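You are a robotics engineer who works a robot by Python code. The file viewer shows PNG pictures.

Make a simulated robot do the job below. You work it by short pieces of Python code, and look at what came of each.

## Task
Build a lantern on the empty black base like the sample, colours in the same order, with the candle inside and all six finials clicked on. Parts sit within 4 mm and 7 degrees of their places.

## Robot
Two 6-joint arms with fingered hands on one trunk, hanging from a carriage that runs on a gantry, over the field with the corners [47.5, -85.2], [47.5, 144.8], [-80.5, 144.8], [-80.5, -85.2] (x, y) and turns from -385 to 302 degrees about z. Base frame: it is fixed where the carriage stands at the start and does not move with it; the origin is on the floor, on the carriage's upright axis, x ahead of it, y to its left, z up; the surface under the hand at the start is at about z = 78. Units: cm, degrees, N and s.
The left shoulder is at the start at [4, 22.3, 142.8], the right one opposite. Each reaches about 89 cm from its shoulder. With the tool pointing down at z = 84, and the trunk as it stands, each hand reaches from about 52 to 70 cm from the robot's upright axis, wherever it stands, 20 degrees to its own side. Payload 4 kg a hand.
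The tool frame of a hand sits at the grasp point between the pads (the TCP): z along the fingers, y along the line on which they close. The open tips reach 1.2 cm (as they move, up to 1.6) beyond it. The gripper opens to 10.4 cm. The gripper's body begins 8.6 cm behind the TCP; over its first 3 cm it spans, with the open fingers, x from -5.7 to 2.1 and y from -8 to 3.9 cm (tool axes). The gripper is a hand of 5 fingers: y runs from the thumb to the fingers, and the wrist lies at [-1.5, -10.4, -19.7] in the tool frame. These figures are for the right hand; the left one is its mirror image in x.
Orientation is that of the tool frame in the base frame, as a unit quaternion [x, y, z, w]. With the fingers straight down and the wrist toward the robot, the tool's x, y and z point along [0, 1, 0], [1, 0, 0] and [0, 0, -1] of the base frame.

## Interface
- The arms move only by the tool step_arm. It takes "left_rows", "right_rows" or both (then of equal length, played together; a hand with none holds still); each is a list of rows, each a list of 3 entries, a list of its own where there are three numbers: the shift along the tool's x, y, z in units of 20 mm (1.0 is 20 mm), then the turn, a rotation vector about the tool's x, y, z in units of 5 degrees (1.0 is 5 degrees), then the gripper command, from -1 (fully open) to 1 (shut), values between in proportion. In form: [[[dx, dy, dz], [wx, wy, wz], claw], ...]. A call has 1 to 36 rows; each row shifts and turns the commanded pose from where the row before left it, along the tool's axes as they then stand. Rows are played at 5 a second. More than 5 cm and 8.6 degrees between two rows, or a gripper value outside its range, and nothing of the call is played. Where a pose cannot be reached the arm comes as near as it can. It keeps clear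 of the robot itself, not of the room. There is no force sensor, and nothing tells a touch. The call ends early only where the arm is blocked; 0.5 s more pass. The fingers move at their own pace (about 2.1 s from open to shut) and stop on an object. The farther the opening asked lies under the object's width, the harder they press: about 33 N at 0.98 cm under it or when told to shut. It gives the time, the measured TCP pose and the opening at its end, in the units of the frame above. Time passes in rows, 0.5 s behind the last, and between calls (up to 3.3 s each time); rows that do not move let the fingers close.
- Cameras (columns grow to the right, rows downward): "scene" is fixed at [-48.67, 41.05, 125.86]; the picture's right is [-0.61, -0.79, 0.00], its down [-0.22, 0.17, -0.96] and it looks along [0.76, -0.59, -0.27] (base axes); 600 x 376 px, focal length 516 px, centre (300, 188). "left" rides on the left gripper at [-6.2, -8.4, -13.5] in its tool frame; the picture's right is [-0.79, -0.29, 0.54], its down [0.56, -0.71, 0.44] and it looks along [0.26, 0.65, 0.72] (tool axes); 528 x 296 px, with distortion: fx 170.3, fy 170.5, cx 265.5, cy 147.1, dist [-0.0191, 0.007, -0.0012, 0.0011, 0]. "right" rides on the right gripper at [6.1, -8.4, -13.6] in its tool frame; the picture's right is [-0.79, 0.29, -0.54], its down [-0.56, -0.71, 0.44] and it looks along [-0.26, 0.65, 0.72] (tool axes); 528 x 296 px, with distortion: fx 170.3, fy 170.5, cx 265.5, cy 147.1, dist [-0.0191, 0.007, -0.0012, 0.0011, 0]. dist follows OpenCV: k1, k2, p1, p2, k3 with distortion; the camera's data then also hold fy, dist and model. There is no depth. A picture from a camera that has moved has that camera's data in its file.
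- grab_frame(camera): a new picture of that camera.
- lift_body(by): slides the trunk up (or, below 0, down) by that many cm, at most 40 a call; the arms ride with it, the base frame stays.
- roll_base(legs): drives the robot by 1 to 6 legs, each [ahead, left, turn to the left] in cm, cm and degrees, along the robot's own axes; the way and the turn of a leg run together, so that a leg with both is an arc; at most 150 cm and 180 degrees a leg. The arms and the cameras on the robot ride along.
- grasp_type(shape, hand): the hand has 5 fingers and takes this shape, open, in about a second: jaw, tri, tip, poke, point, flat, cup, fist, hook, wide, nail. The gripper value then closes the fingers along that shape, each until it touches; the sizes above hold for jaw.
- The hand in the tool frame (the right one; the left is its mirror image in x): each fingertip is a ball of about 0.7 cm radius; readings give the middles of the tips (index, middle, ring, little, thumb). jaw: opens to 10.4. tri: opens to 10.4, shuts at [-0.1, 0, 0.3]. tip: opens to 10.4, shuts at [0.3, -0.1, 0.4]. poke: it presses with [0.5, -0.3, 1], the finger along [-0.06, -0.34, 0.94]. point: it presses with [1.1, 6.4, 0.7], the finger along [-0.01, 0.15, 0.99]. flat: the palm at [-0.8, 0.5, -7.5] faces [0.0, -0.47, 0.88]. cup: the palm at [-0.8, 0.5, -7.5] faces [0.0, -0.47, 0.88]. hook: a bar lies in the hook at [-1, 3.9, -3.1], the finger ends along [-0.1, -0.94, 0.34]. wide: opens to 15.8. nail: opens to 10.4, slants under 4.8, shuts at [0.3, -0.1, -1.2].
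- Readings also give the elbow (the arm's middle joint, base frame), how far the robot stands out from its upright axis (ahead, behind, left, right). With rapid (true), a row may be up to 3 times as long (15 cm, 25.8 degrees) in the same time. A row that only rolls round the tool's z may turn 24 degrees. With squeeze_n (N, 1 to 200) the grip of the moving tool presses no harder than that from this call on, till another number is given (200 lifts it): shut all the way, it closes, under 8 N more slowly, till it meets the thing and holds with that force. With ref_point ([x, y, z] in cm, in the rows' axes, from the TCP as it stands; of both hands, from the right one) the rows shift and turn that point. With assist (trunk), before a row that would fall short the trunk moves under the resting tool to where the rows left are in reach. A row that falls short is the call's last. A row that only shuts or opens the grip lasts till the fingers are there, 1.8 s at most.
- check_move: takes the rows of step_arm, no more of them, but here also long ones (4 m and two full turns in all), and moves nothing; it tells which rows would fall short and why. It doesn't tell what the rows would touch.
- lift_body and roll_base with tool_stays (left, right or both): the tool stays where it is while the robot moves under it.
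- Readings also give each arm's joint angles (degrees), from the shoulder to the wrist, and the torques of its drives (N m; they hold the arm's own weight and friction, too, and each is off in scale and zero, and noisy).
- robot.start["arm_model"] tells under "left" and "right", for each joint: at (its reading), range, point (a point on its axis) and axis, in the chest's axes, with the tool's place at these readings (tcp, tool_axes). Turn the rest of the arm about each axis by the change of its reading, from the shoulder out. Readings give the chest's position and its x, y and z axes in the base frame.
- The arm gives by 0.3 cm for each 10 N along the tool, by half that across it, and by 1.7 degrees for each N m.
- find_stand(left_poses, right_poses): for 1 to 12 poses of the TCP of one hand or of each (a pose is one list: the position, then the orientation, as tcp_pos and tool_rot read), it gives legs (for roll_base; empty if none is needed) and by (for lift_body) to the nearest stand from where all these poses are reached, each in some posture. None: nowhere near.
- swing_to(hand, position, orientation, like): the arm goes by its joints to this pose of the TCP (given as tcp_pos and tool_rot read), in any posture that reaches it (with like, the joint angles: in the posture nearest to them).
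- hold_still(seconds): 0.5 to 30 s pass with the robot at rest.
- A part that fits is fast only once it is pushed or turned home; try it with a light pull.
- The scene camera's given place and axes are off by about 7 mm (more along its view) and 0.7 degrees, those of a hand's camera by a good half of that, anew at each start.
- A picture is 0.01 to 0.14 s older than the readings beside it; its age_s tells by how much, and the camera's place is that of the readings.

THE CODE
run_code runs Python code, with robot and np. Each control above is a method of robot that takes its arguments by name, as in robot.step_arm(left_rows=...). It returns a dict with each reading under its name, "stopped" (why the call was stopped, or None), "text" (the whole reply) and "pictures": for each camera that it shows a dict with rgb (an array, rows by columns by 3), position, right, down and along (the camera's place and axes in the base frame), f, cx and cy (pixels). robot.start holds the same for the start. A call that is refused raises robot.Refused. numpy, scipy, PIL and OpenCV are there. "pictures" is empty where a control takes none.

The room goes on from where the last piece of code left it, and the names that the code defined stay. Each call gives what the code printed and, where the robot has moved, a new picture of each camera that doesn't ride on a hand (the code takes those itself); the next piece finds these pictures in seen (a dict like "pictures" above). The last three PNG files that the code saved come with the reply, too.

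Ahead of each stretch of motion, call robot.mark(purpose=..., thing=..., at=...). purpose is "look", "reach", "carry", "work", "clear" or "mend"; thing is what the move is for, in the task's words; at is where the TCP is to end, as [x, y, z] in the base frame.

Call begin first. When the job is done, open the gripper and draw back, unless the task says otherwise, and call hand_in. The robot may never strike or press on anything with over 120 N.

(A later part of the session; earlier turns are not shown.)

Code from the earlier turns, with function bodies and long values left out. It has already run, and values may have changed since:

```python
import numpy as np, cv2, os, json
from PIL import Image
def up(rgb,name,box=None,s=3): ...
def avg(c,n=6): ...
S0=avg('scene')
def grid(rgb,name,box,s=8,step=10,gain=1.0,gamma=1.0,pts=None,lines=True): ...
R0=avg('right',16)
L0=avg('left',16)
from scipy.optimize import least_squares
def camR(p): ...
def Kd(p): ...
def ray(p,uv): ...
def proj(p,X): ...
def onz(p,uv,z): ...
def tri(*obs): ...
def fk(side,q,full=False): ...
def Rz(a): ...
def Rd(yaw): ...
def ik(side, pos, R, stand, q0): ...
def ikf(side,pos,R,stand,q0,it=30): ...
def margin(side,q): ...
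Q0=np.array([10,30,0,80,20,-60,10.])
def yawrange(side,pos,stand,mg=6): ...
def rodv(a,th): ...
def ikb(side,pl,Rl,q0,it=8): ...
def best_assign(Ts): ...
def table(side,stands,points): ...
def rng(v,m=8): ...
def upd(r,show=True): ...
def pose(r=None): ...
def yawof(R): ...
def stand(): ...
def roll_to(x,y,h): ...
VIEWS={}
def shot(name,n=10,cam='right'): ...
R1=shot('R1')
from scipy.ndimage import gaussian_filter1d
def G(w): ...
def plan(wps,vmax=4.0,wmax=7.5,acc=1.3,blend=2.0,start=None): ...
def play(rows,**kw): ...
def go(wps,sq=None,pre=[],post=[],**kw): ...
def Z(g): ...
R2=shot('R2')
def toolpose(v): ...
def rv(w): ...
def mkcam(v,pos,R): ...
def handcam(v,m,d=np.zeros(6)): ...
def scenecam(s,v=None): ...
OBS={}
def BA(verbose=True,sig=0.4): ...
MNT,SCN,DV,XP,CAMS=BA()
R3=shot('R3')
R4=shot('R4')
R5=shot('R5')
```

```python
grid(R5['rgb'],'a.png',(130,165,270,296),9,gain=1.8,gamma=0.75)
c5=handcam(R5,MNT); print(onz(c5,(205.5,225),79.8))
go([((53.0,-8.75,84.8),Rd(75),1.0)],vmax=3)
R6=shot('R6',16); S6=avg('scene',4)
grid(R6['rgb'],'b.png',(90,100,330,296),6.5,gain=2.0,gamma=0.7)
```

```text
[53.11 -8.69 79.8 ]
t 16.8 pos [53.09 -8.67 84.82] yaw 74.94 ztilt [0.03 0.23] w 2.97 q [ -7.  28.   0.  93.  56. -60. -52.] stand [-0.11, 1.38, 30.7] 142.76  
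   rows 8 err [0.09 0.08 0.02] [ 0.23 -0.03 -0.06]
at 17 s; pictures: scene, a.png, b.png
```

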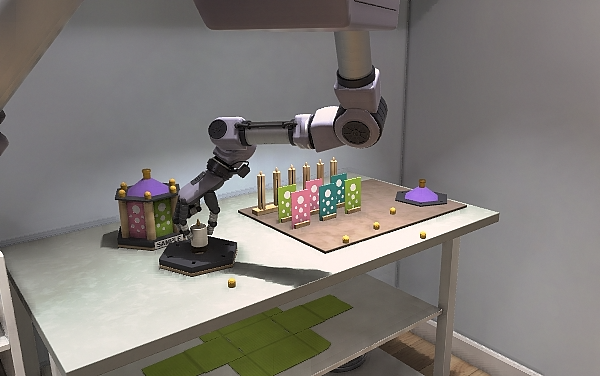

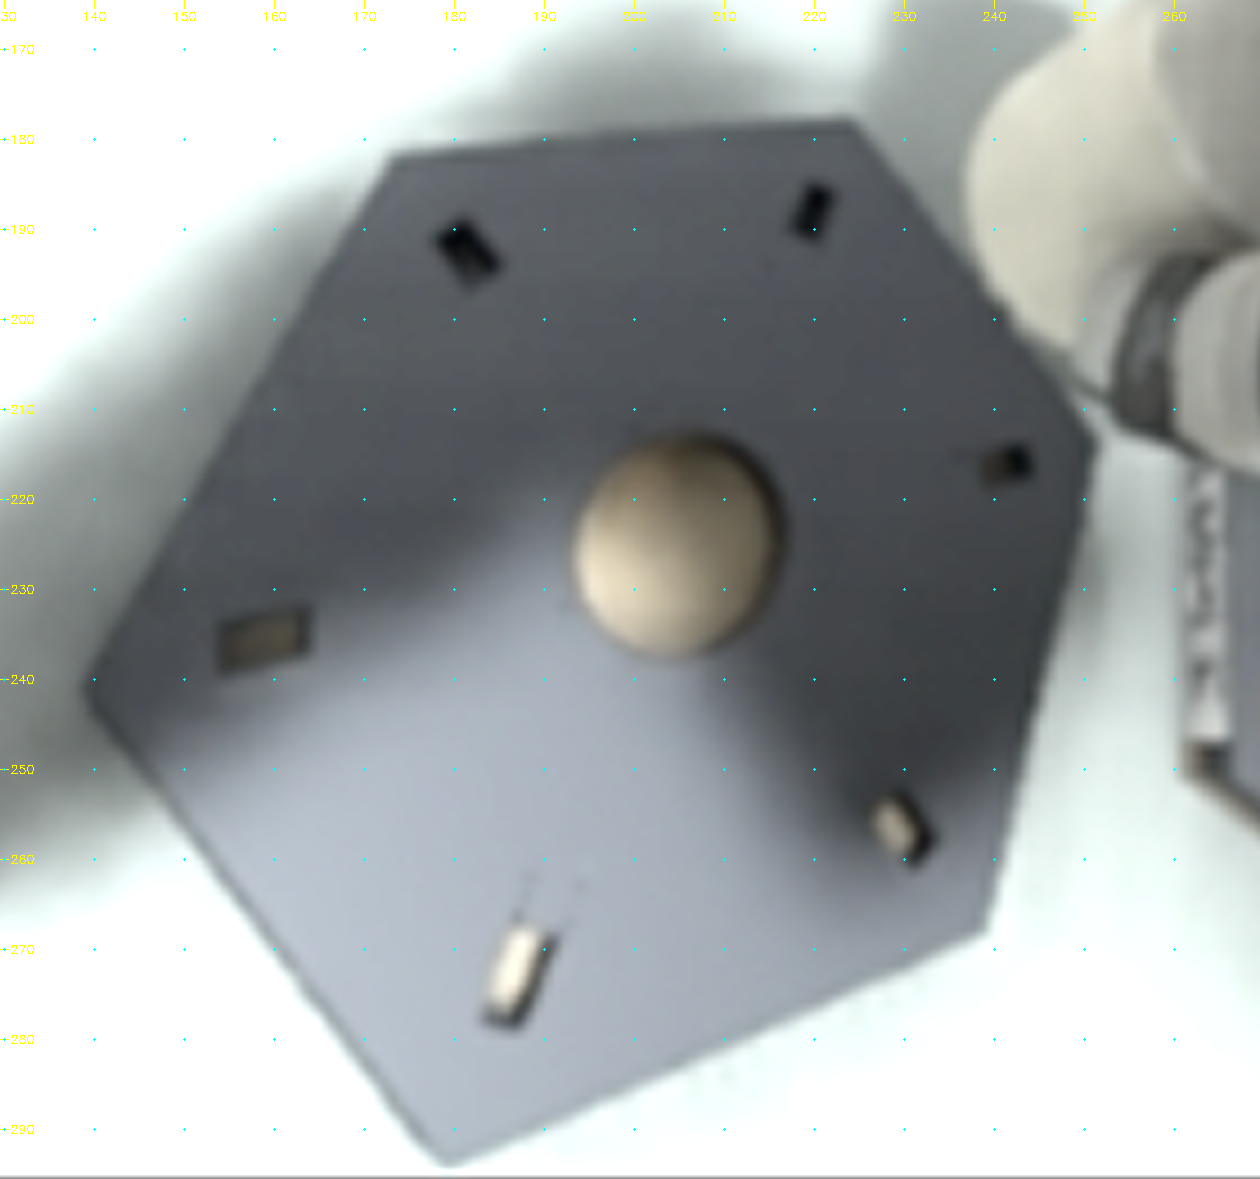

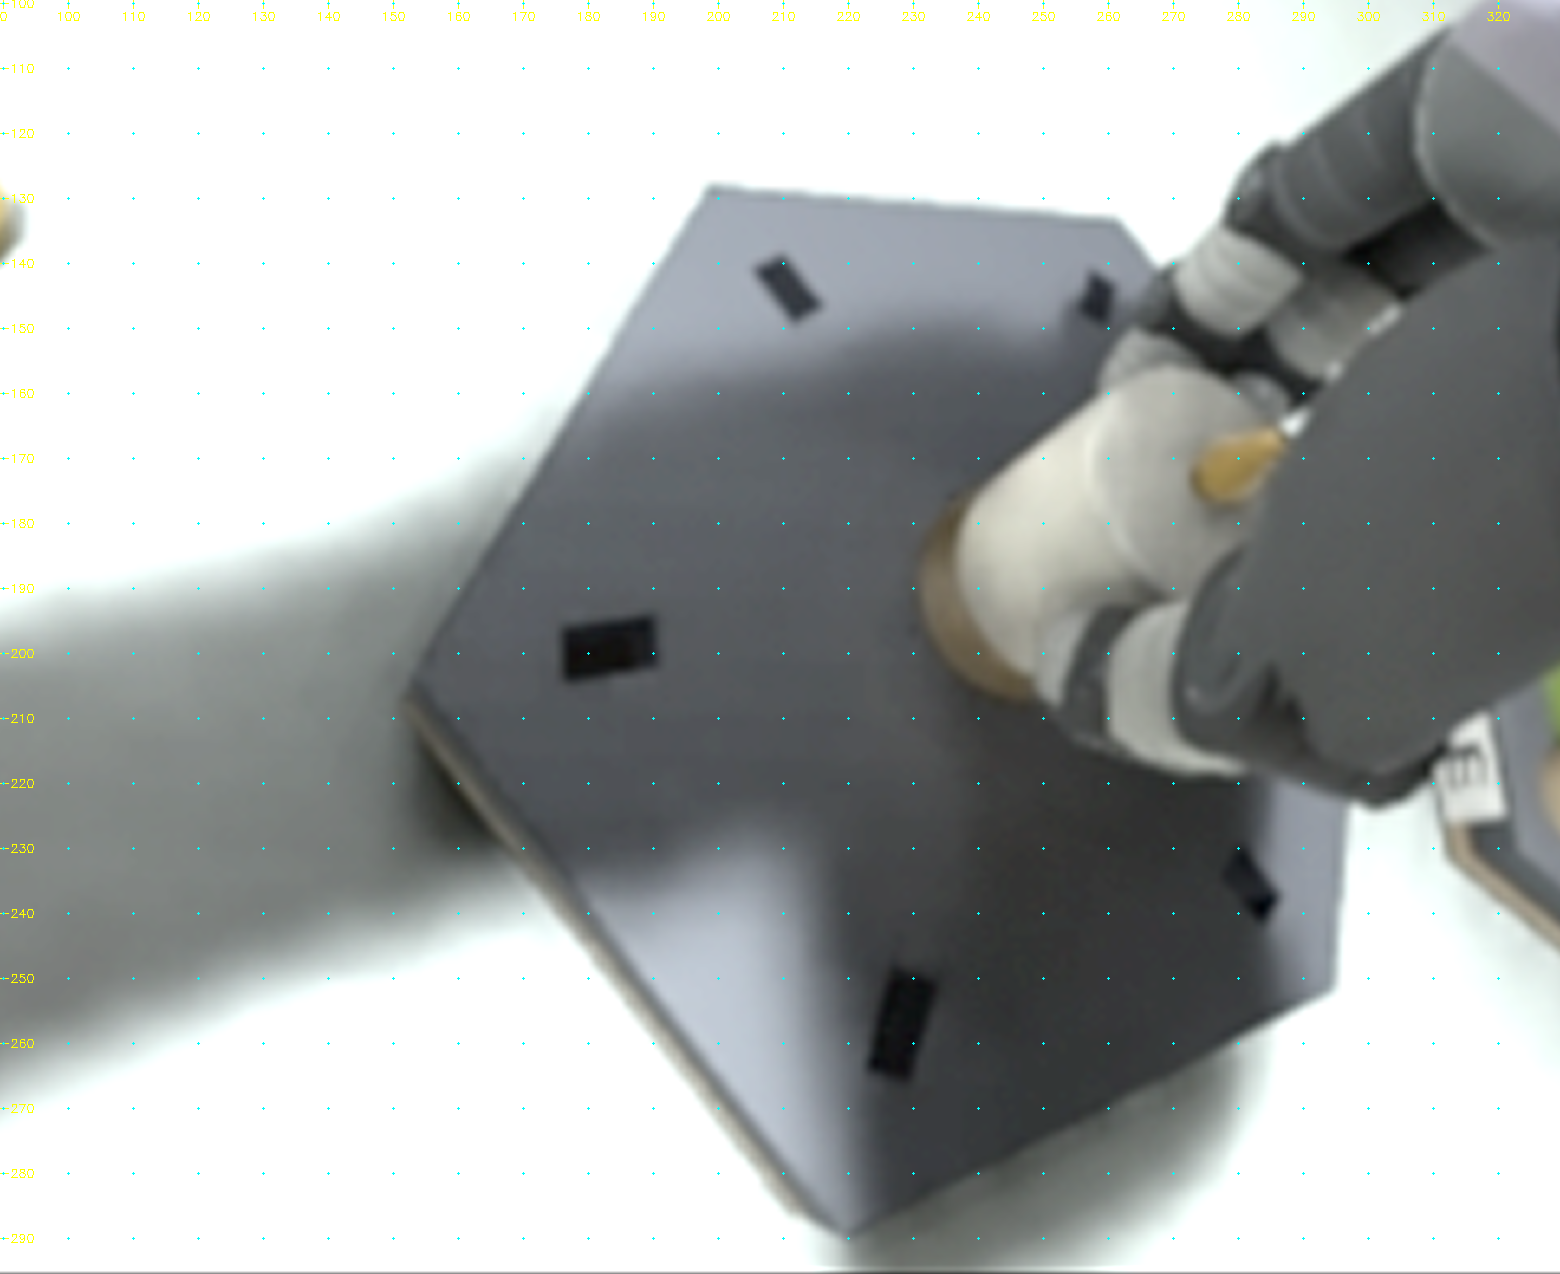

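```python
from scipy.ndimage import map_coordinates
for k,a,b in [('slot_a',(181.5,192.6),(210.7,143.6)),('slot_b',(158.8,235.7),(183.2,199.3)),('slot_c',(187.3,273),(228.2,257)),('slot_d',(230,256.7),(282,235.6))]:
    OBS[k]['R5']=a;OBS[k]['R6']=b
OBS['slot_e']['R5']=(241.4,216.2);OBS['slot_f']={'R5':(219.8,188),'R6':(258.3,145),'S':(169.6,256.5)}
OBS['hole']['R5']=(205.1,224.9)
OBS['bc_a']={'R5':(172.7,181.7),'R6':(198.5,127.7),'S':(191.5,267.3)}
OBS['bc_f']={'R5':(224.3,177.6),'R6':(261.7,133)}
OBS['bc_d']={'R5':(239.2,268),'R6':(295,251.7),'R0':(143,42.5)}
OBS['fin6']['R4']=(219.4,137.8);OBS['rackc']['R4']=(251.5,139.5)
def blob(v,uv,r=5,dark=True,ch=None):
    g=v['rgb'].astype(float); g=g.mean(2) if ch is None else g@np.array(ch,float)
    for it in range(3):
        u0,v0=int(round(uv[0])),int(round(uv[1])); yy,xx=np.mgrid[v0-r-1:v0+r+2,u0-r-1:u0+r+2]
        ok=(xx>=0)&(yy>=0)&(xx<g.shape[1])&(yy<g.shape[0]); xx=xx[ok];yy=yy[ok]
        d=np.hypot(xx-uv[0],yy-uv[1]); a=g[yy,xx]*(-1 if dark else 1)
        bg=np.median(a[(d>r-1)&(d<r+1)]); pk=np.percentile(a[d<r],97)
        w=np.clip((a-bg)/(pk-bg)-0.25,0,0.5)*(d<r); uv=((w*xx).sum()/w.sum(),(w*yy).sum()/w.sum())
    return tuple(np.round(uv,2))
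c4=handcam(R4,MNT)
for k in ['rh0','rh1','rh5']:
    OBS[k]['R4']=blob(R4,proj(c4,XP[k]),6);print(k,OBS[k]['R4'],proj(c4,XP[k]))
OBS['teal2dot']['R4']=(205.9,93.2);OBS['teal2dot2']['R4']=(201.8,101.8)
OBS['pinkDot']['R4']=(156.2,19.4);OBS['greenDot']['R4']=(185.7,28.6);OBS['tealDot2']['R4']=(162,62.7)
OBS['matFL']['R4']=(41.5,1.7)
MNT,SCN,DV,XP,CAMS=BA()
```

```text
rh0 (np.float64(181.73), np.float64(205.12)) [182.34 205.57]
rh1 (np.float64(213.61), np.float64(227.63)) [214.24 227.91]
rh5 (np.float64(133.18), np.float64(226.56)) [133.64 226.77]
mount [ 0.2  -0.47 -0.08 -0.18  0.07 -0.08] sd [0.07 0.09 0.12 0.11 0.11 0.08]
scene [-0.36  0.04  1.2  -0.34  0.28  0.7 ] [0.36 0.26 0.45 0.19 0.14 0.15]
{'R0': array([-0.02, -0.01,  0.02,  0.03, -0.02, -0.07]), 'R1': array([-0.03,  0.01, -0.04, -0.03,  0.07,  0.08]), 'R2': array([ 0.02,  0.03,  0.04,  0.04, -0.01, -0.02]), 'R4': array([ 0.02, -0.02,  0.01,  0.  , -0.  , -0.01]), 'R5': array([ 0.03,  0.01,  0.01,  0.01, -0.04,  0.01]), 'R6': array([-0.02, -0.02, -0.04, -0.01,  0.  ,  0.  ])} [array([ 0.23, -0.99]), array([-1.27, -1.02])]
slot_a [47.51 -4.46 80.21] {'S': [0.1, 0.0], 'R0': [-0.2, -0.0], 'R5': [0.1, 0.1], 'R6': [0.0, 0.3]}
slot_b [ 46.56 -11.39  80.23] {'S': [0.1, -0.0], 'R0': [-0.1, 0.1], 'R5': [0.2, 0.1], 'R6': [-0.0, -0.1]}
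slot_c [ 52.1  -15.66  80.24] {'S': [0.1, 0.0], 'R0': [0.1, -0.0], 'R5': [0.0, 0.2], 'R6': [-0.0, -0.1]}
slot_d [ 58.54 -13.02  80.18] {'S': [0.1, 0.0], 'R0': [-0.2, 0.1], 'R5': [0.3, 0.0], 'R6': [-0.1, 0.0]}
slot_e [59.47 -6.14 80.2 ] {'S': [-0.2, -0.0], 'R0': [0.0, -0.1], 'R5': [-0.1, 0.2]}
hole [52.92 -8.75 80.16] {'S': [0.2, -0.1], 'R0': [0.1, 0.1], 'R5': [0.0, -0.3]}
matFL [ 36.72 -33.19  78.64] {'S': [0.2, 0.3], 'R0': [0.1, -0.4], 'R4': [-0.1, -0.1]}
matBL [ 76.66 -33.4   78.61] {'S': [0.0, 0.1], 'R0': [0.0, -0.1]}
matFR [ 36.33 -88.93  78.7 ] {'S': [0.1, -0.1], 'R0': [-0.1, -0.0]}
pin0 [ 69.42 -37.25  91.55] {'S': [0.2, 0.4], 'R0': [0.1, -0.3]}
pin1 [ 69.13 -42.59  91.64] {'S': [0.2, 0.3], 'R0': [0.1, -0.3]}
pin2 [ 69.15 -48.06  91.66] {'S': [0.0, 0.0], 'R0': [0.0, -0.0]}
pin3 [ 68.96 -53.51  91.6 ] {'S': [0.1, 0.1], 'R0': [0.0, -0.1]}
pinkTL [ 53.8  -36.1   88.75] {'S': [-0.1, -0.1], 'R0': [-0.0, 0.1]}
pinkTR [ 54.16 -42.38  88.46] {'S': [-0.1, -0.1], 'R0': [-0.0, 0.1]}
pinkDot [ 53.78 -39.2   86.13] {'S': [-0.1, 0.1], 'R0': [0.1, 0.2], 'R4': [0.0, -0.1]}
greenTL [ 59.63 -36.18  88.84] {'S': [-0.1, -0.1], 'R0': [-0.0, 0.1]}
greenTR [ 59.88 -42.26  88.7 ] {'S': [-0.3, -0.3], 'R0': [-0.1, 0.4]}
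greenDot [ 59.74 -39.22  86.13] {'S': [-0.2, -0.1], 'R0': [0.0, 0.2], 'R4': [0.0, -0.1]}
tealDot2 [ 53.59 -48.64  83.37] {'S': [-0.0, -0.1], 'R0': [-0.1, 0.1], 'R4': [0.1, -0.0]}
fin1 [ 37.61 -40.6   79.66] {'S': [0.1, 0.0], 'R0': [-0.0, -0.1]}
fin2 [ 39.57 -53.48  79.54] {'S': [0.2, -0.0], 'R0': [-0.0, -0.1]}
fin4 [ 28.8  -59.23  78.73] {'S': [0.1, -0.0], 'R0': [-0.0, -0.0]}
knob [ 49.57 -83.98  84.53] {'S': [-0.0, 0.4], 'R0': [0.3, 0.0], 'R1': [-0.0, -0.1]}
cand [ 64.65 -80.97  83.13] {'S': [0.1, -0.2], 'R1': [0.1, 0.4], 'R2': [-0.0, -0.2]}
rh0 [ 52.2  -77.51  79.27] {'R1': [0.0, -0.1], 'R2': [-0.1, -0.0], 'R0': [-0.1, 0.1], 'R4': [0.2, 0.1]}
rh1 [ 56.43 -83.02  79.28] {'R1': [-0.1, -0.0], 'R2': [-0.0, -0.0], 'R0': [-0.0, 0.3], 'R4': [0.2, -0.0]}
rh3 [ 46.88 -90.4   79.22] {'R1': [0.0, -0.1], 'R0': [-0.0, 0.2]}
rh4 [ 42.58 -84.92  79.26] {'R1': [0.0, -0.0], 'R0': [-0.0, 0.0]}
rh5 [ 45.27 -78.43  79.3 ] {'R1': [0.1, 0.1], 'R0': [0.0, 0.1], 'R4': [0.0, -0.1]}
pv0 [ 51.72 -78.6   79.14] {'R1': [0.1, 0.4], 'R2': [-0.0, -0.1], 'R0': [0.2, -0.2]}
pv1 [ 55.25 -83.2   79.29] {'R1': [-0.2, -0.1], 'R2': [0.1, 0.0], 'R0': [-0.0, 0.2]}
fin6 [ 62.98 -65.1   79.34] {'R1': [0.1, 0.1], 'R2': [-0.0, -0.1], 'R4': [-0.0, -0.0]}
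pin5 [ 69.37 -64.73  91.51] {'R1': [-0.3, 0.5], 'R2': [0.3, -0.2], 'S': [-0.1, -0.1]}
rackc [ 72.06 -66.37  78.68] {'R1': [-0.9, -0.2], 'R2': [0.4, -0.0], 'R4': [0.0, 1.0]}
teal2dot [ 59.63 -58.2   86.16] {'R1': [-0.0, 0.1], 'S': [-0.1, -0.1], 'R4': [0.1, -0.1]}
teal2dot2 [ 59.57 -58.19  83.31] {'R1': [0.2, -0.3], 'S': [-0.2, 0.1], 'R2': [-0.2, 0.1], 'R4': [0.1, 0.1]}
slot_f [53.92 -1.81 80.22] {'R5': [-0.1, -0.0], 'R6': [-0.1, 0.1], 'S': [-0.2, -0.1]}
bc_a [45.54 -3.   80.24] {'R5': [0.3, -0.1], 'R6': [-0.4, 0.2], 'S': [-0.2, -0.2]}
bc_f [54.3   0.58 80.23] {'R5': [-0.2, -0.2], 'R6': [0.2, 0.1]}
bc_d [ 60.52 -14.52  80.21] {'R5': [-0.0, 0.0], 'R6': [-0.1, -0.0], 'R0': [0.2, -0.2]}
at 17 s; pictures: none, as the robot has not moved
```

```python
del OBS['rackc']
def gray(v,ch=None):
    a=v['rgb'].astype(float)
    return a.mean(2) if ch is None else a@np.array(ch,float)
def find_edges(img,uv,nrm,pol,rad=2.0,thr=1.5,tang=0.7):
    """sub-pixel edge along the normals. pol +1: brighter along +normal, -1 darker, 0 either. img 2-D or colour"""
    ts=np.arange(-rad-1,rad+1.01,0.1); tg=np.c_[-nrm[:,1],nrm[:,0]]
    chs=[img] if img.ndim==2 else [img[...,i] for i in range(3)]
    pr=[]
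    for im in chs:
        a=0
        for o in (-tang,0,tang):
            Q=uv[:,None]+nrm[:,None]*ts[None,:,None]+o*tg[:,None]
            a=a+map_coordinates(im.astype(float),[Q[...,1],Q[...,0]],order=3,mode='nearest')/3
        pr.append(gaussian_filter1d(a,3.5,axis=1,order=1,mode='nearest')*10)
    if img.ndim==2: g=pr[0]*pol if pol else np.abs(pr[0])
    else: g=np.sqrt(sum(q*q for q in pr)/3)
    g=g[:,10:-10];ts=ts[10:-10]; i=g.argmax(1); k=np.arange(len(uv)); ok=(i>0)&(i<len(ts)-1)&(g[k,i]>thr)
    i=np.clip(i,1,len(ts)-2); a,b,c=g[k,i-1],g[k,i],g[k,i+1]
    t=ts[i]+0.05*(a-c)/(a-2*b+c-1e-9)
    ok&=(uv[:,0]>2)&(uv[:,1]>2)&(uv[:,0]<img.shape[1]-3)&(uv[:,1]<img.shape[0]-3)
    return uv+nrm*t[:,None],ok,b
def seg(a,b,n,m=0.15):
    t=np.linspace(m,1-m,n)[:,None]; a=np.array(a,float);b=np.array(b,float)
    return a+(b-a)*t,np.tile(b-a,(n,1))/np.linalg.norm(b-a)
def arc(c,r,a0,a1,n,R=np.eye(3)):
    t=np.radians(np.linspace(a0,a1,n))
    return np.array(c)+r*np.c_[np.cos(t),np.sin(t),0*t]@R.T,np.c_[-np.sin(t),np.cos(t),0*t]@R.T
def cat(*cs): return np.concatenate([c[0] for c in cs]),np.concatenate([c[1] for c in cs])
def pol2(c,r,a,z=None): return np.array([c[0]+r*np.cos(np.radians(a)),c[1]+r*np.sin(np.radians(a)),c[2] if z is None else z])
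class Fit:
    """edge and point fit. par: name->(value,sigma or None)"""
    def __init__(s,par):
        s.v={k:np.atleast_1d(np.array(v[0],float)) for k,v in par.items()}; s.p0={k:v.copy() for k,v in s.v.items()}
        s.sg={k:np.ones(len(s.v[k]))*(1e3 if v[1] is None else np.array(v[1],float)) for k,v in par.items()}
        s.E=[];s.X=[]
    def edge(s,name,cam,curve,img,pol=0,sig=0.3,thr=1.5,mask=None,rad=None): s.E.append(dict(name=name,cam=cam,curve=curve,img=img,pol=pol,sig=sig,thr=thr,mask=mask,rad=rad))
    def extra(s,f): s.X.append(f)
    def unpack(s,x):
        o={};i=0
        for k,v in s.v.items(): o[k]=x[i:i+len(v)];i+=len(v)
        return o
    def assoc(s,rad):
        for e in s.E:
            c=e['cam'](s.v);X,T=e['curve'](s.v);uv=proj(c,X);t=proj(c,X+0.02*T)-uv;t/=np.linalg.norm(t,axis=1)[:,None]
            n=np.c_[-t[:,1],t[:,0]]
            q,ok,st=find_edges(e['img'],uv,n,e['pol'],e['rad'] or rad,e['thr'])
            if e['mask'] is not None: ok&=e['mask'](uv,X,c)
            e['q'],e['n'],e['ok'],e['st']=q,n,ok,st
    def res(s,x,det=False):
        P=s.unpack(x);r=[(P[k]-s.p0[k])/s.sg[k] for k in P];cc={};d=[]
        for e in s.E:
            if id(e['cam']) not in cc: cc[id(e['cam'])]=e['cam'](P)
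            ok=e['ok']
            z=((proj(cc[id(e['cam'])],e['curve'](P)[0][ok])-e['q'][ok])*e['n'][ok]).sum(1) if ok.any() else np.zeros(0)
            d.append(z);z=z/e['sig'];r.append(z/np.sqrt(1+(z/2)**2)**.5)
        if det: return d
        return np.concatenate(r+[np.ravel(f(P)) for f in s.X])
    def run(s,rads=(3,1.5,1.2),show=True):
        for rad in rads:
            s.assoc(rad); so=least_squares(s.res,np.concatenate(list(s.v.values())),max_nfev=12,diff_step=None,x_scale='jac'); s.v=s.unpack(so.x)
        s.sd=s.unpack(np.sqrt(np.diag(np.linalg.inv(so.jac.T@so.jac))))
        s.d=s.res(so.x,True)
        if show:
            for k in s.v: print(' ',k,np.array2string(s.v[k],precision=3),'+-',s.sd[k])
            print('  '+'; '.join('%s n%d %.2f/%.2f'%(e['name'],len(d),d.mean(),d.std()) for e,d in zip(s.E,s.d) if len(d)))
        return s.v
    def draw(s,v,name,box,sc=8,gain=1.3,gamma=0.75,sel=''):
        grid(v['rgb'],name,box,sc,gain=gain,gamma=gamma,lines=False); im=np.array(Image.open(name))
        f=lambda q:(int(round((q[0]-box[0]+.5)*sc-.5)),int(round((q[1]-box[1]+.5)*sc-.5)))
        for e in s.E:
            if not e['name'].startswith(sel): continue
            uv=proj(e['cam'](s.v),e['curve'](s.v)[0])
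            for a,b,o in zip(uv,e['q'],e['ok']):
                if o: cv2.circle(im,f(b),2,(0,255,0),-1)
                if abs(a).max()<3000: cv2.circle(im,f(a),1,(255,0,0),-1)
        Image.fromarray(im).save(name)
def slotcurve(b,g,j):
    a=b[3]+60*j;c=pol2(b,g[0],a);u=pol2((0,0,0),g[1]/2,a);w=pol2((0,0,0),g[2]/2,a+90)
    return cat(seg(c+u-w,c+u+w,2,.35),seg(c+u+w,c-u+w,4,.22),seg(c-u+w,c-u-w,2,.35),seg(c-u-w,c+u-w,4,.22))
def hexcurve(b,r,j,dz=0,n=10): return seg(pol2(b,r,b[3]+60*j,b[2]+dz),pol2(b,r,b[3]+60*j+60,b[2]+dz),n,.08)
HM=np.zeros((296,528),np.uint8)
cv2.fillPoly(HM,[np.array([(305,92),(275,118),(253,155),(230,180),(232,200),(252,222),(305,230),(345,212),(380,235),(430,296),(528,296),(528,105),(335,90)])],1)
def free(uv,X=None,c=None,M=HM):
    u=np.clip(uv.round().astype(int),0,[527,295]); return M[u[:,1],u[:,0]]==0
PS=[.04,.04,.04,.08,.08,.08]
F=Fit({'b':((53,-8.75,80.2,22.5),(None if 0 else 5)),'g':((7.0,1.3,.6,9.4,1.95),1),'m':(MNT,[.07,.09,.12,.11,.11,.08]),'R5':(np.zeros(6),PS),'R6':(np.zeros(6),PS),'R0':(np.zeros(6),PS)})
for n,sl,hx in (('R5',[0,1,2],[0,1,2,5,4]),('R6',[1,2,3,4,5],[1,2,4,5]),('R0',[0,2,3,4,5],[0,5])):
    v=VIEWS[n];cam=(lambda P,v=v,n=n:handcam(v,P['m'],P[n]));im=gray(v);mk=free if n!='R0' else None
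    for j in sl: F.edge(n+'s%d'%j,cam,lambda P,j=j:slotcurve(P['b'],P['g'],j),im,1,mask=mk,sig=0.3 if n=='R6' else .5)
    for j in hx: F.edge(n+'h%d'%j,cam,lambda P,j=j:hexcurve(P['b'],P['g'][3],j),im,1,mask=mk)
    if n=='R5': F.edge(n+'hole',cam,lambda P:arc(P['b'][:3],P['g'][4],130,280,12),im,-1)
    if n=='R0': F.edge(n+'hole',cam,lambda P:arc(P['b'][:3],P['g'][4],190,310,12),im,-1)
F.run()
F.draw(R6,'a.png',(140,115,310,296),7,2,.7,'R6');F.draw(R5,'b.png',(130,165,270,296),8,1.8,.75,'R5')
```

```text
b [53.004 -8.73  80.306 22.263] +- [0.09 0.07 0.14 0.11]
  g [6.965 1.275 0.753 9.466 1.945] +- [0.02 0.01 0.01 0.03 0.02]
  m [ 0.218 -0.499 -0.085 -0.076  0.139 -0.078] +- [0.06 0.06 0.12 0.08 0.08 0.07]
  R5 [ 0.034 -0.004 -0.011  0.007 -0.056  0.002] +- [0.03 0.03 0.04 0.07 0.07 0.07]
  R6 [-0.034 -0.001 -0.011  0.006 -0.048  0.018] +- [0.03 0.03 0.04 0.07 0.07 0.07]
  R0 [ 0.001  0.005  0.022  0.086 -0.028 -0.01 ] +- [0.04 0.04 0.04 0.07 0.07 0.07]
  R5s0 n12 0.03/0.08; R5s1 n12 0.13/0.09; R5s2 n12 0.05/0.09; R5h0 n2 0.07/0.01; R5h1 n10 -0.06/0.16; R5h2 n10 0.06/0.11; R5h5 n9 0.05/0.14; R5h4 n10 -0.12/0.10; R5hole n12 0.12/0.42; R6s1 n5 -0.01/0.11; R6s2 n12 0.17/0.09; R6s3 n12 -0.16/0.10; R6s4 n12 -0.17/0.15; R6s5 n12 0.05/0.13; R6h1 n10 -0.01/0.10; R6h2 n10 0.09/0.09; R6h4 n10 -0.04/0.21; R6h5 n3 0.03/0.13; R0s0 n12 0.15/0.14; R0s2 n12 0.23/0.22; R0s3 n12 0.17/0.14; R0s4 n12 0.17/0.20; R0s5 n12 0.02/0.16; R0h0 n4 0.03/0.08; R0h5 n10 0.03/0.02; R0hole n11 -0.02/0.27
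at 17 s; pictures: a.png, b.png
```

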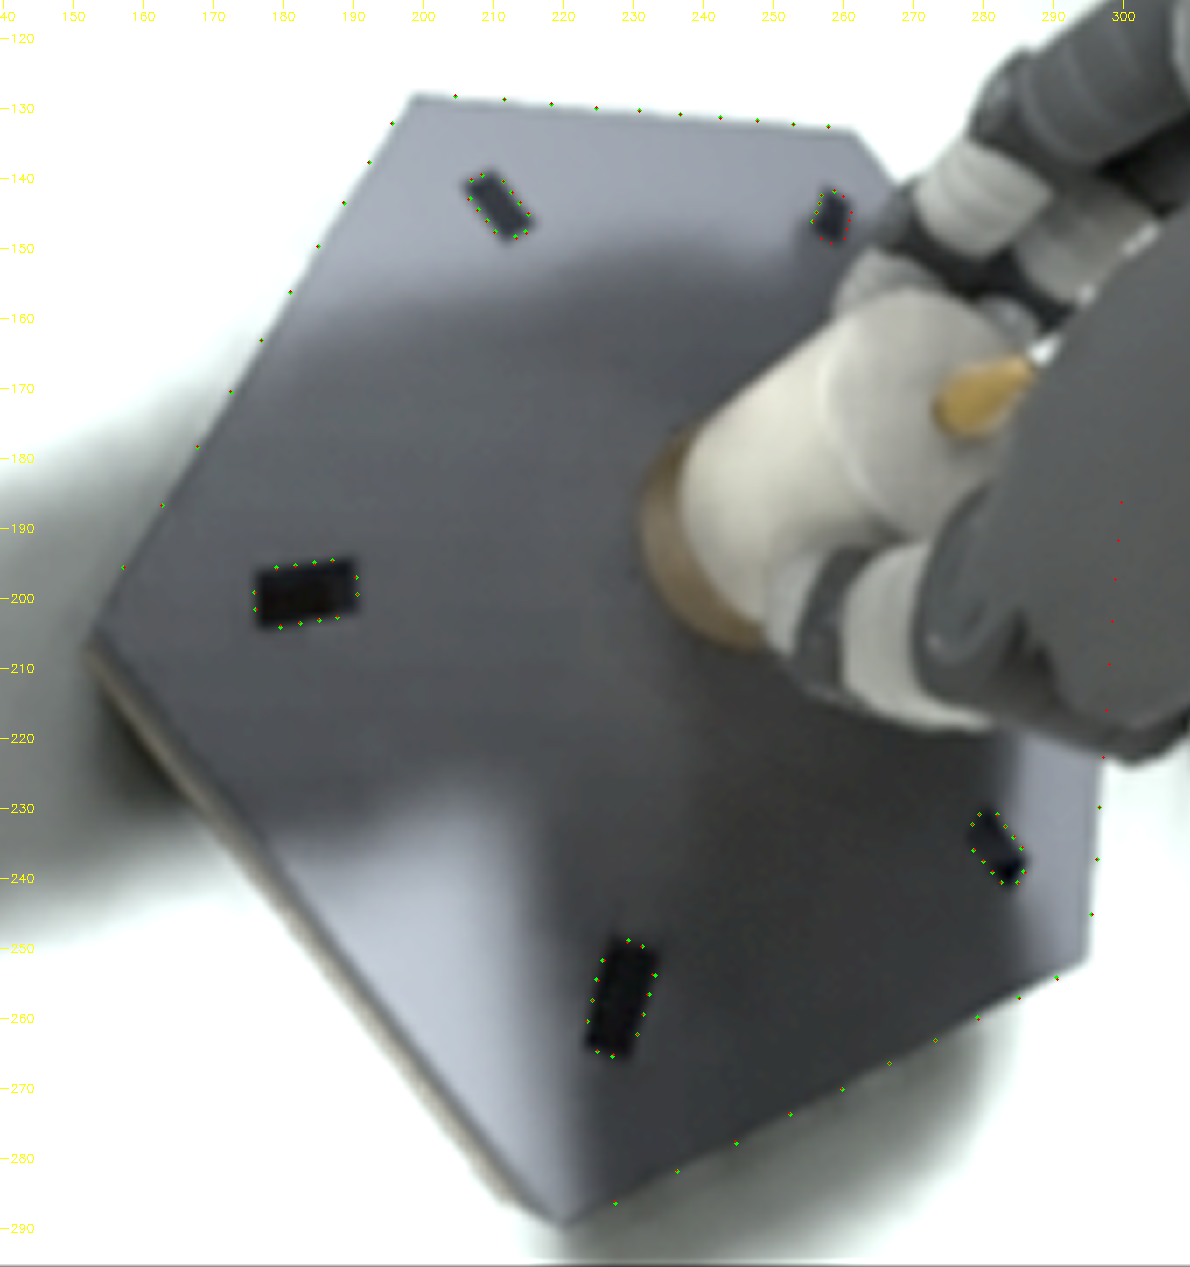

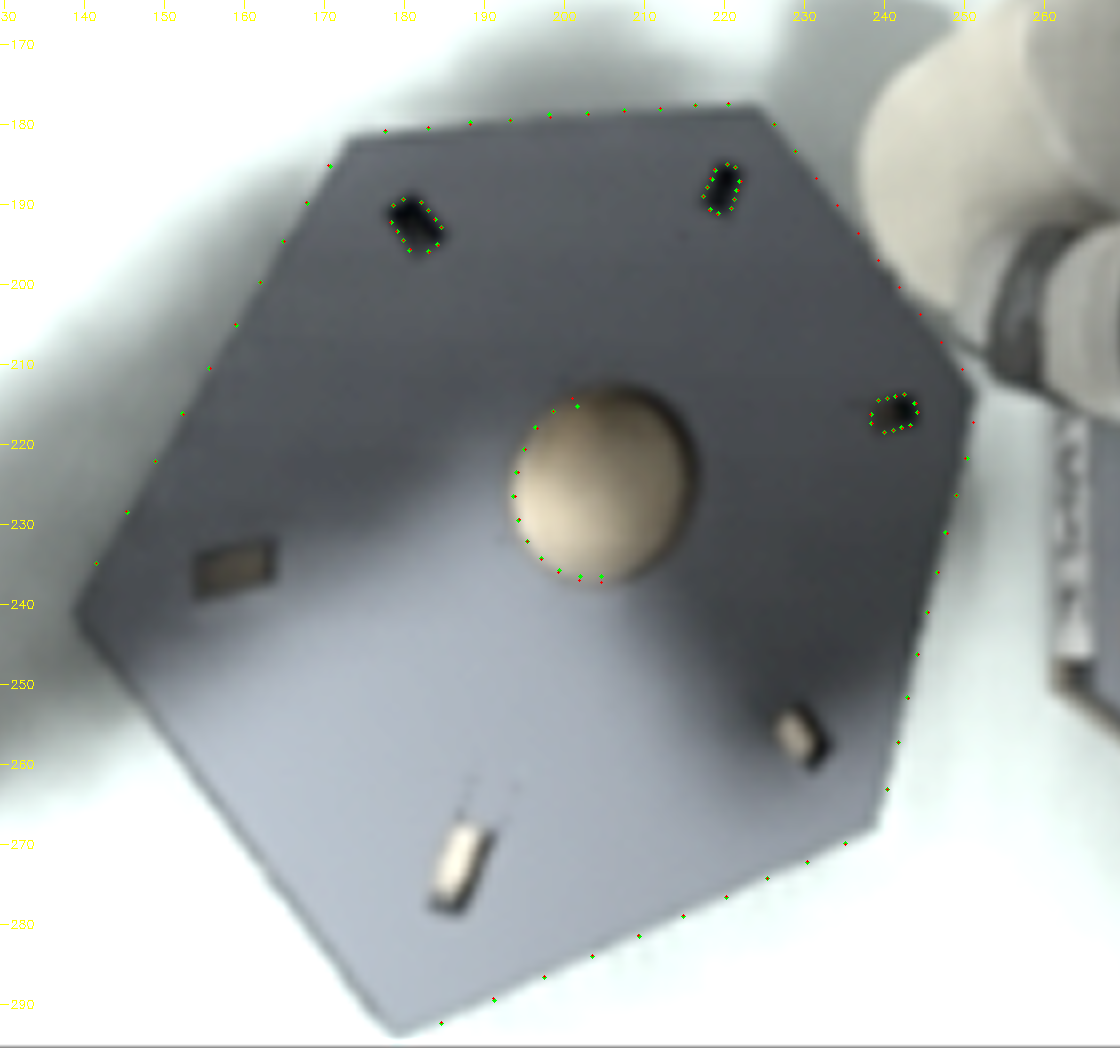

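```python
FB=F; BASE=F.v['b'].copy(); BG=F.v['g'].copy(); MNT2=F.v['m'].copy()
def axR(t): return rv((t[0],t[1],0))
def cyl_sil(c0,ax,r,campos,h0,h1,side,n=8):
    d=campos-c0; d=d-ax*(d@ax); D=np.linalg.norm(d); d/=D; e=np.cross(ax,d); k=r/D
    o=r*(k*d+side*np.sqrt(1-k*k)*e)
    X,T=seg(c0+o+ax*h0,c0+o+ax*h1,n,0); return X,T*side
def cyl_arc(c0,R,r,campos,h,a0,a1,n=10):
    d=R.T@(campos-c0); a=np.degrees(np.arctan2(d[1],d[0])); return arc(c0+R[:,2]*h,r,a+a0,a+a1,n,R)
c2=handcam(R2,MNT2,DV['R2']); c6=handcam(R6,MNT2,FB.v['R6'])
F=Fit({'c':((64.65,-80.97,78.7),(1,1,.1)),'s':((1.7,4.45),1),'h':((53.0,-8.7,81.65),(1,1,.15)),'t':((0,0),3)})
g2=gray(R2);g6=gray(R6);k2=lambda P:c2;k6=lambda P:c6
F.edge('2top',k2,lambda P:cyl_arc(P['c'],np.eye(3),P['s'][0],c2['position'],P['s'][1],100,260,12),g2)
F.edge('2bot',k2,lambda P:cyl_arc(P['c'],np.eye(3),P['s'][0],c2['position'],0,-75,75,12),g2)
F.edge('2topn',k2,lambda P:cyl_arc(P['c'],np.eye(3),P['s'][0],c2['position'],P['s'][1],-40,40,6),g2,sig=.8)
for sd in (1,-1): F.edge('2sil',k2,lambda P,sd=sd:cyl_sil(P['c'],np.array([0,0,1.]),P['s'][0],c2['position'],.5,4,sd,5),g2)
F.edge('6bot',k6,lambda P:cyl_arc(P['h'],axR(P['t']),P['s'][0],c6['position'],0,-80,50,12),g6)
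F.edge('6sil',k6,lambda P:cyl_sil(P['h'],axR(P['t'])[:,2],P['s'][0],c6['position'],.3,3.8,-1,8),g6)
F.edge('6top',k6,lambda P:cyl_arc(P['h'],axR(P['t']),P['s'][0],c6['position'],P['s'][1],-40,50,8),g6,sig=.6)
F.edge('6topf',k6,lambda P:cyl_arc(P['h'],axR(P['t']),P['s'][0],c6['position'],P['s'][1],-150,-110,5),g6,sig=.6)
F.run(); F.draw(R6,'a.png',(215,140,305,225),12,1.2,.8,'6'); F.draw(R2,'b.png',(195,165,270,230),12,1.2,.8,'2')
print('in tool',c6['tR'].T@(F.v['h']-c6['tp']),c6['tp'])
```

```text
c [ 64.846 -80.947  78.685] +- [0.05 0.01 0.09]
  s [1.947 4.235] +- [0.01 0.05]
  h [53.066 -8.776 81.698] +- [0.05 0.05 0.11]
  t [-2.659  0.788] +- [0.75 0.55]
  2top n12 0.04/0.10; 2bot n12 0.00/0.06; 2topn n6 0.27/0.07; 2sil n5 -0.05/0.14; 2sil n5 -0.05/0.04; 6bot n11 0.03/0.13; 6sil n8 -0.09/0.07; 6top n4 0.21/0.58; 6topf n5 0.13/0.16
in tool [-0.15 -0.04  3.09] [52.93 -8.71 84.79]
at 17 s; pictures: a.png, b.png
```

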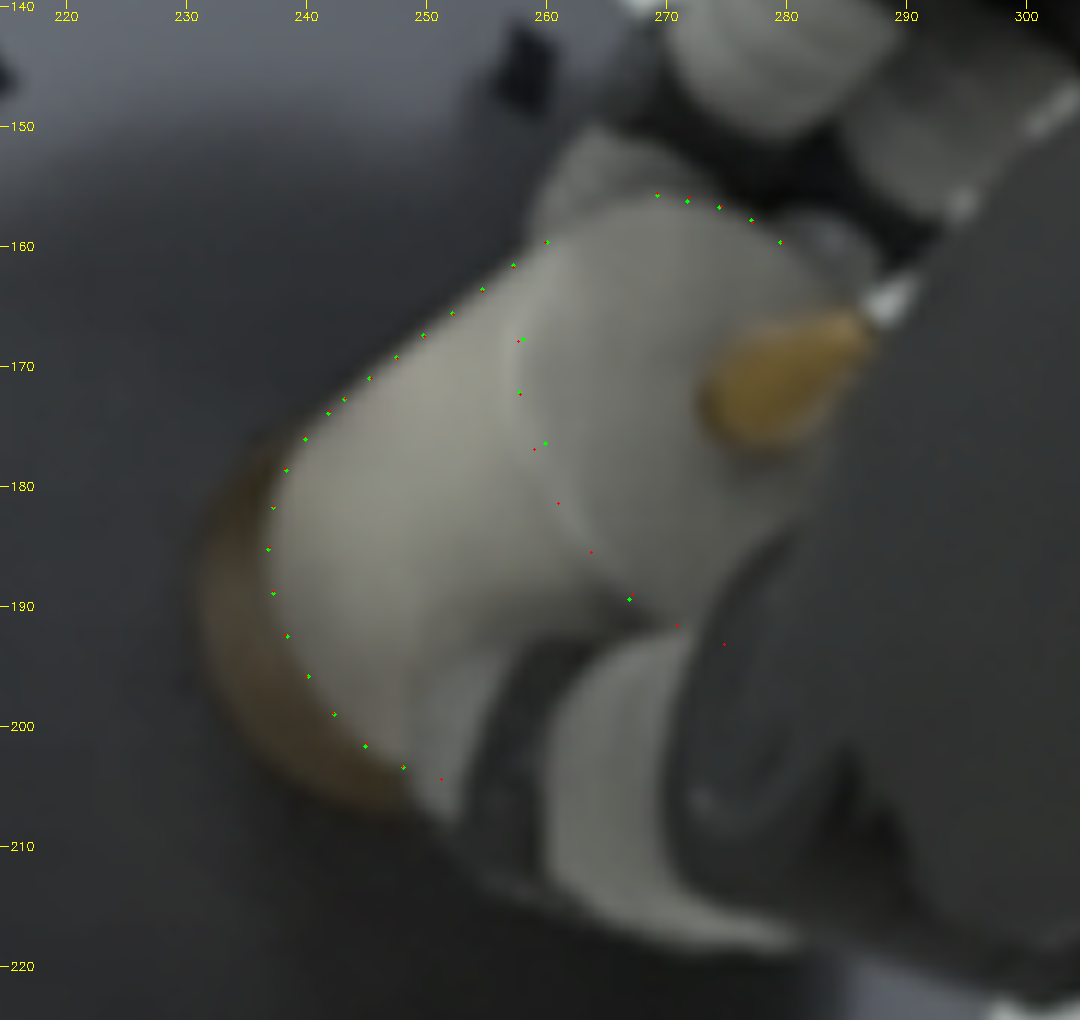

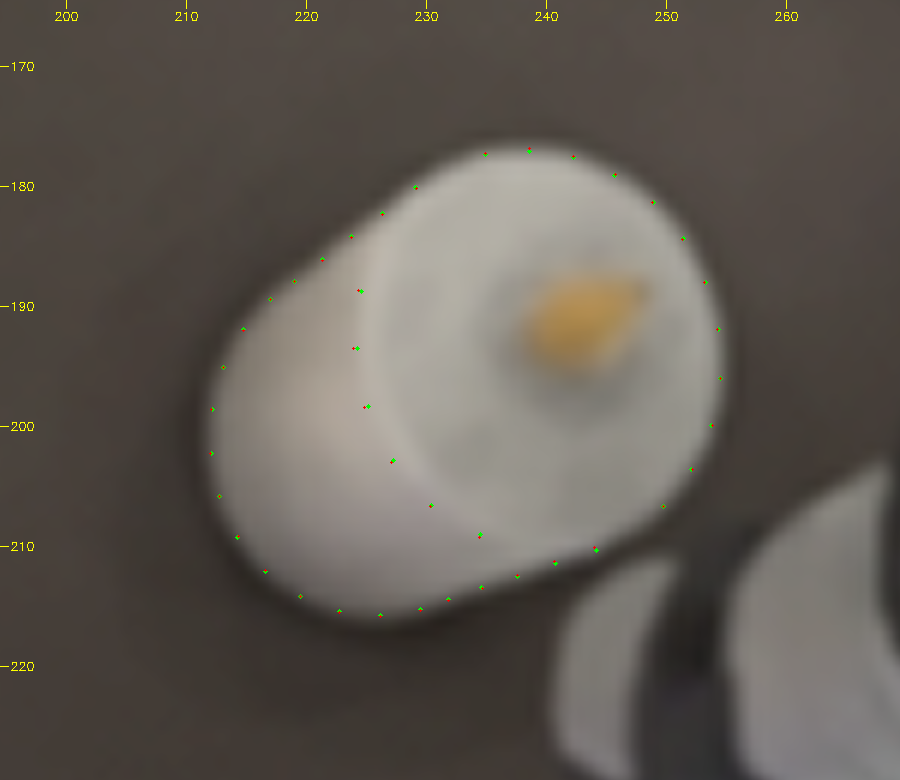

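```python
def moved(dR,pt_from,pt_to):
    """TCP pose (in reading terms) after turning by dR about pt_from and taking it to pt_to"""
    p,R=pose(); return np.array(pt_to)+dR@(p-np.array(pt_from)),dR@R
h=F.v['h']; dR=rv((2.2,-0.6,0))
a=moved(dR,h,(53.0,-8.73,80.8)); b=moved(dR,h,(53.0,-8.73,79.0))
go([(*a,1.0),(*b,1.0)],vmax=0.7,acc=0.5,blend=0.4)
R7=shot('R7',12)
grid(R7['rgb'],'a.png',(200,130,320,240),10,gain=1.5,gamma=0.75)
S=avg('scene',3); grid(S['rgb'],'b.png',(150,200,250,285),11,gain=1.2,gamma=0.8)
```

```text
t 18.5 pos [52.97 -8.64 82.04] yaw 75.17 ztilt [0.96 2.07] w 3.01 q [ -6.  27.   0.  88.  59. -56. -58.] stand [-0.11, 1.38, 30.7] 142.79  
   rows 6 err [-0.02  0.1  -0.08] [-0.36 -0.34  0.22]
at 18 s; pictures: scene, a.png, b.png
```

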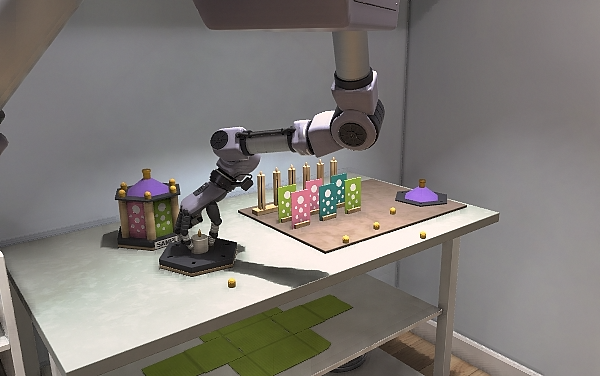

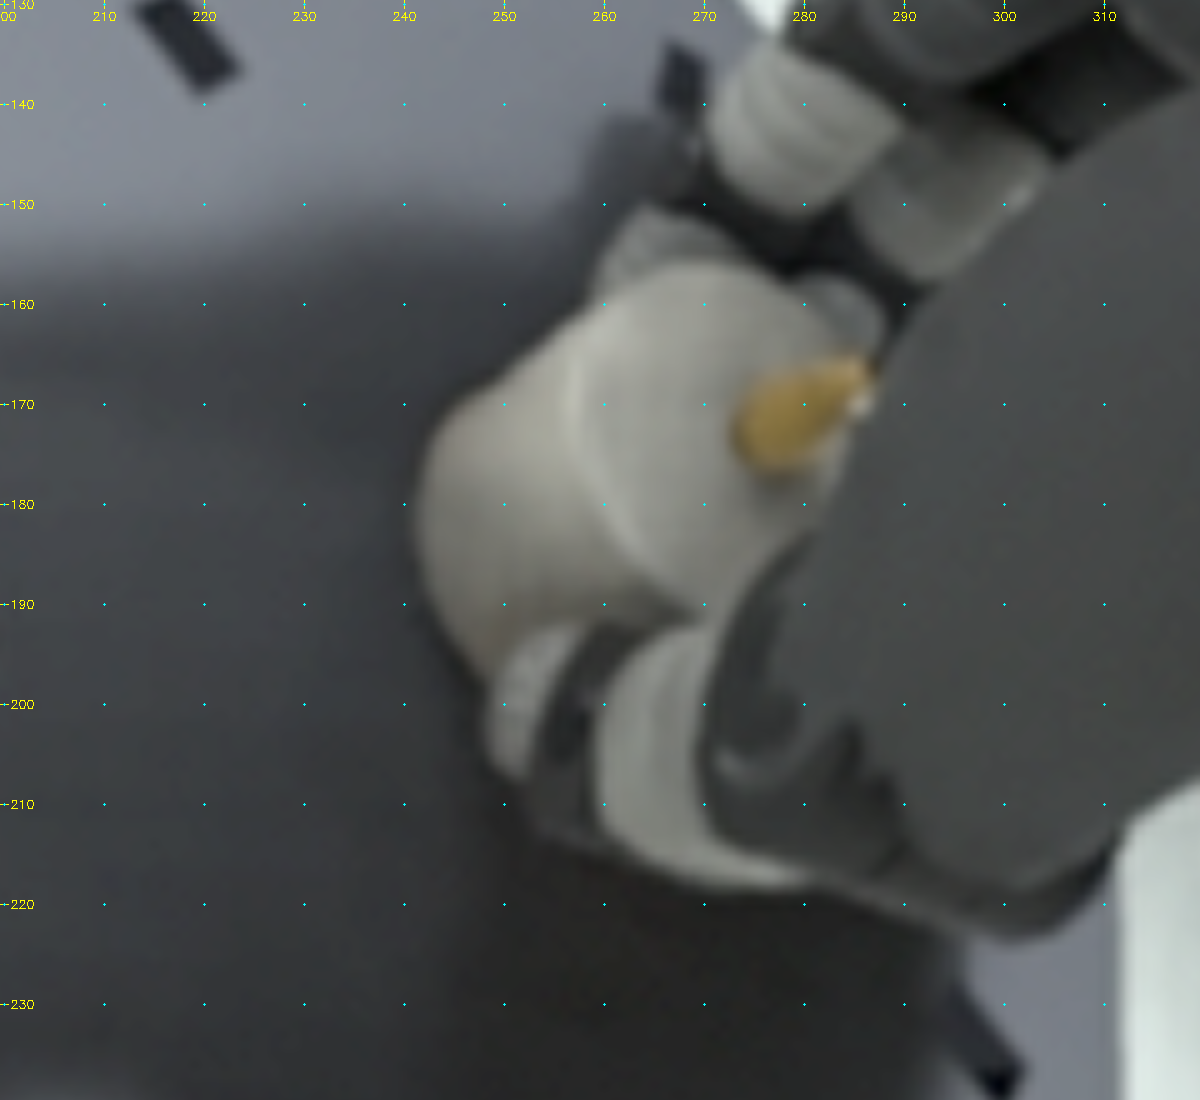

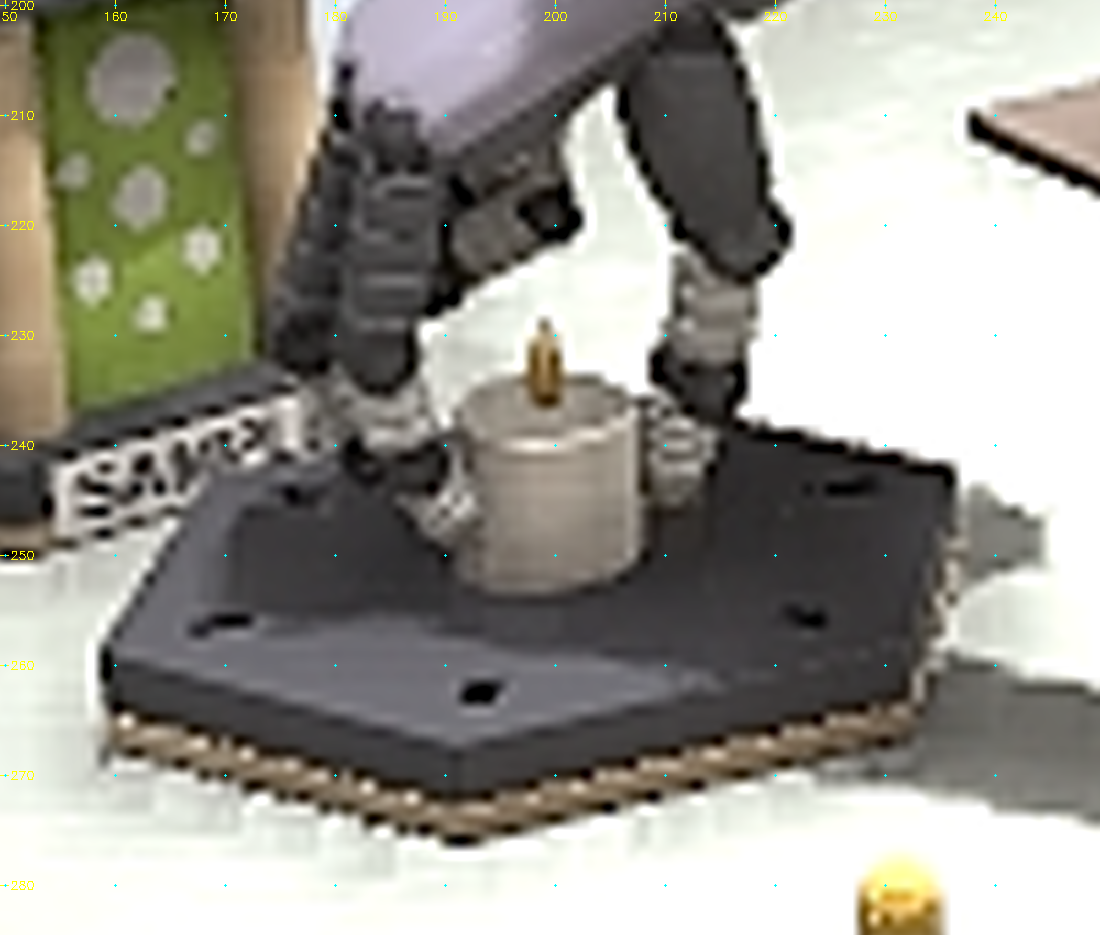

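```python
MNT,SCN,DV,XP,CAMS=BA(False); print(MNT,SCN)
ZU=np.array([0,0,1.])
par={'s':((1.05,79.85,90.2),(.3,.5,.5))}
for k in range(6): par['p%d'%k]=((69.3,-37.2-5.5*k),1)
F=Fit(par)
def addpost(F,n,cam,img,k,h0,h1,sides=(1,-1),bot=False,top=False):
    kk=lambda P:cam; c=lambda P:np.r_[P['p%d'%k],0]
    for sd in sides: F.edge('%s_%d'%(n,k),kk,lambda P,sd=sd:cyl_sil(c(P),ZU,P['s'][0],cam['position'],h0,h1,sd,8),img,thr=2)
    if bot: F.edge('%s_%db'%(n,k),kk,lambda P:cyl_arc(c(P),np.eye(3),P['s'][0],cam['position'],P['s'][1],-50,50,6),gray(cam),1 if 0 else 0,sig=.8)
    if top: F.edge('%s_%dt'%(n,k),kk,lambda P:cyl_arc(c(P),np.eye(3),P['s'][0],cam['position'],P['s'][2],-50,50,6),gray(cam),0,sig=.6,thr=1)
Sc=CAMS['S']
for k in range(6): addpost(F,'S',Sc,S0['rgb'],k,87.5 if k else 82,89.5)
for k in range(3): addpost(F,'R0',CAMS['R0'],R0['rgb'],k,83,89)
for k in (3,4,5): addpost(F,'R1',CAMS['R1'],R1['rgb'],k,81,89,bot=True,top=k==5)
for k in (4,5): addpost(F,'R2',CAMS['R2'],R2['rgb'],k,82,89,bot=True,top=k==5)
for k in range(6): addpost(F,'R4',CAMS['R4'],R4['rgb'],k,83,89)
F.run((2,1.5,1.2)); FP=F
F.draw(R2,'a.png',(140,0,245,115),10,1.5,.75,'R2');F.draw(S0,'b.png',(245,150,345,220),14,1,.9,'S')
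```

```text
[ 0.21 -0.48 -0.08 -0.16  0.1  -0.08] [-0.37  0.06  1.17 -0.33  0.29  0.71]
  s [ 1.052 80.121 89.998] +- [0.   0.04 0.03]
  p0 [ 69.5   -37.311] +- [0.02 0.02]
  p1 [ 69.511 -42.784] +- [0.02 0.02]
  p2 [ 69.435 -48.207] +- [0.02 0.02]
  p3 [ 69.434 -53.835] +- [0.02 0.02]
  p4 [ 69.401 -59.327] +- [0.02 0.02]
  p5 [ 69.487 -64.732] +- [0.02 0.02]
  S_0 n7 -0.02/0.12; S_0 n8 -0.05/0.15; S_1 n8 -0.17/0.10; S_1 n8 -0.02/0.04; S_2 n8 -0.12/0.01; S_2 n8 -0.08/0.04; S_3 n8 -0.08/0.02; S_3 n8 -0.07/0.01; S_4 n8 -0.16/0.05; S_4 n8 -0.06/0.02; S_5 n8 0.07/0.02; R0_0 n8 0.11/0.06; R0_0 n8 0.13/0.07; R0_1 n8 0.15/0.05; R0_1 n8 0.05/0.25; R0_2 n8 0.11/0.09; R0_2 n8 0.06/0.12; R1_3 n4 -0.24/0.27; R1_3 n3 0.14/0.12; R1_3b n5 0.32/0.36; R1_4 n7 0.29/0.39; R1_4 n7 0.16/0.37; R1_4b n5 -0.06/0.10; R1_5 n8 0.06/0.31; R1_5 n7 -0.04/0.32; R1_5b n6 0.13/0.70; R1_5t n4 -0.28/0.15; R2_4 n8 -0.06/0.59; R2_4 n8 0.21/0.28; R2_4b n6 0.02/0.22; R2_5 n8 0.27/0.45; R2_5 n8 0.45/0.36; R2_5b n6 -0.15/0.73; R2_5t n5 0.18/0.32; R4_0 n8 -0.28/0.52; R4_0 n8 -0.30/0.14; R4_1 n8 -0.40/0.14; R4_1 n8 -0.24/0.10; R4_2 n8 -0.34/0.60; R4_2 n8 -0.15/0.10; R4_3 n8 0.03/0.44; R4_3 n8 -0.33/0.17; R4_4 n7 0.47/0.51; R4_4 n7 -0.05/0.19; R4_5 n8 0.41/0.46; R4_5 n8 0.08/0.47
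at 18 s; pictures: a.png, b.png
```

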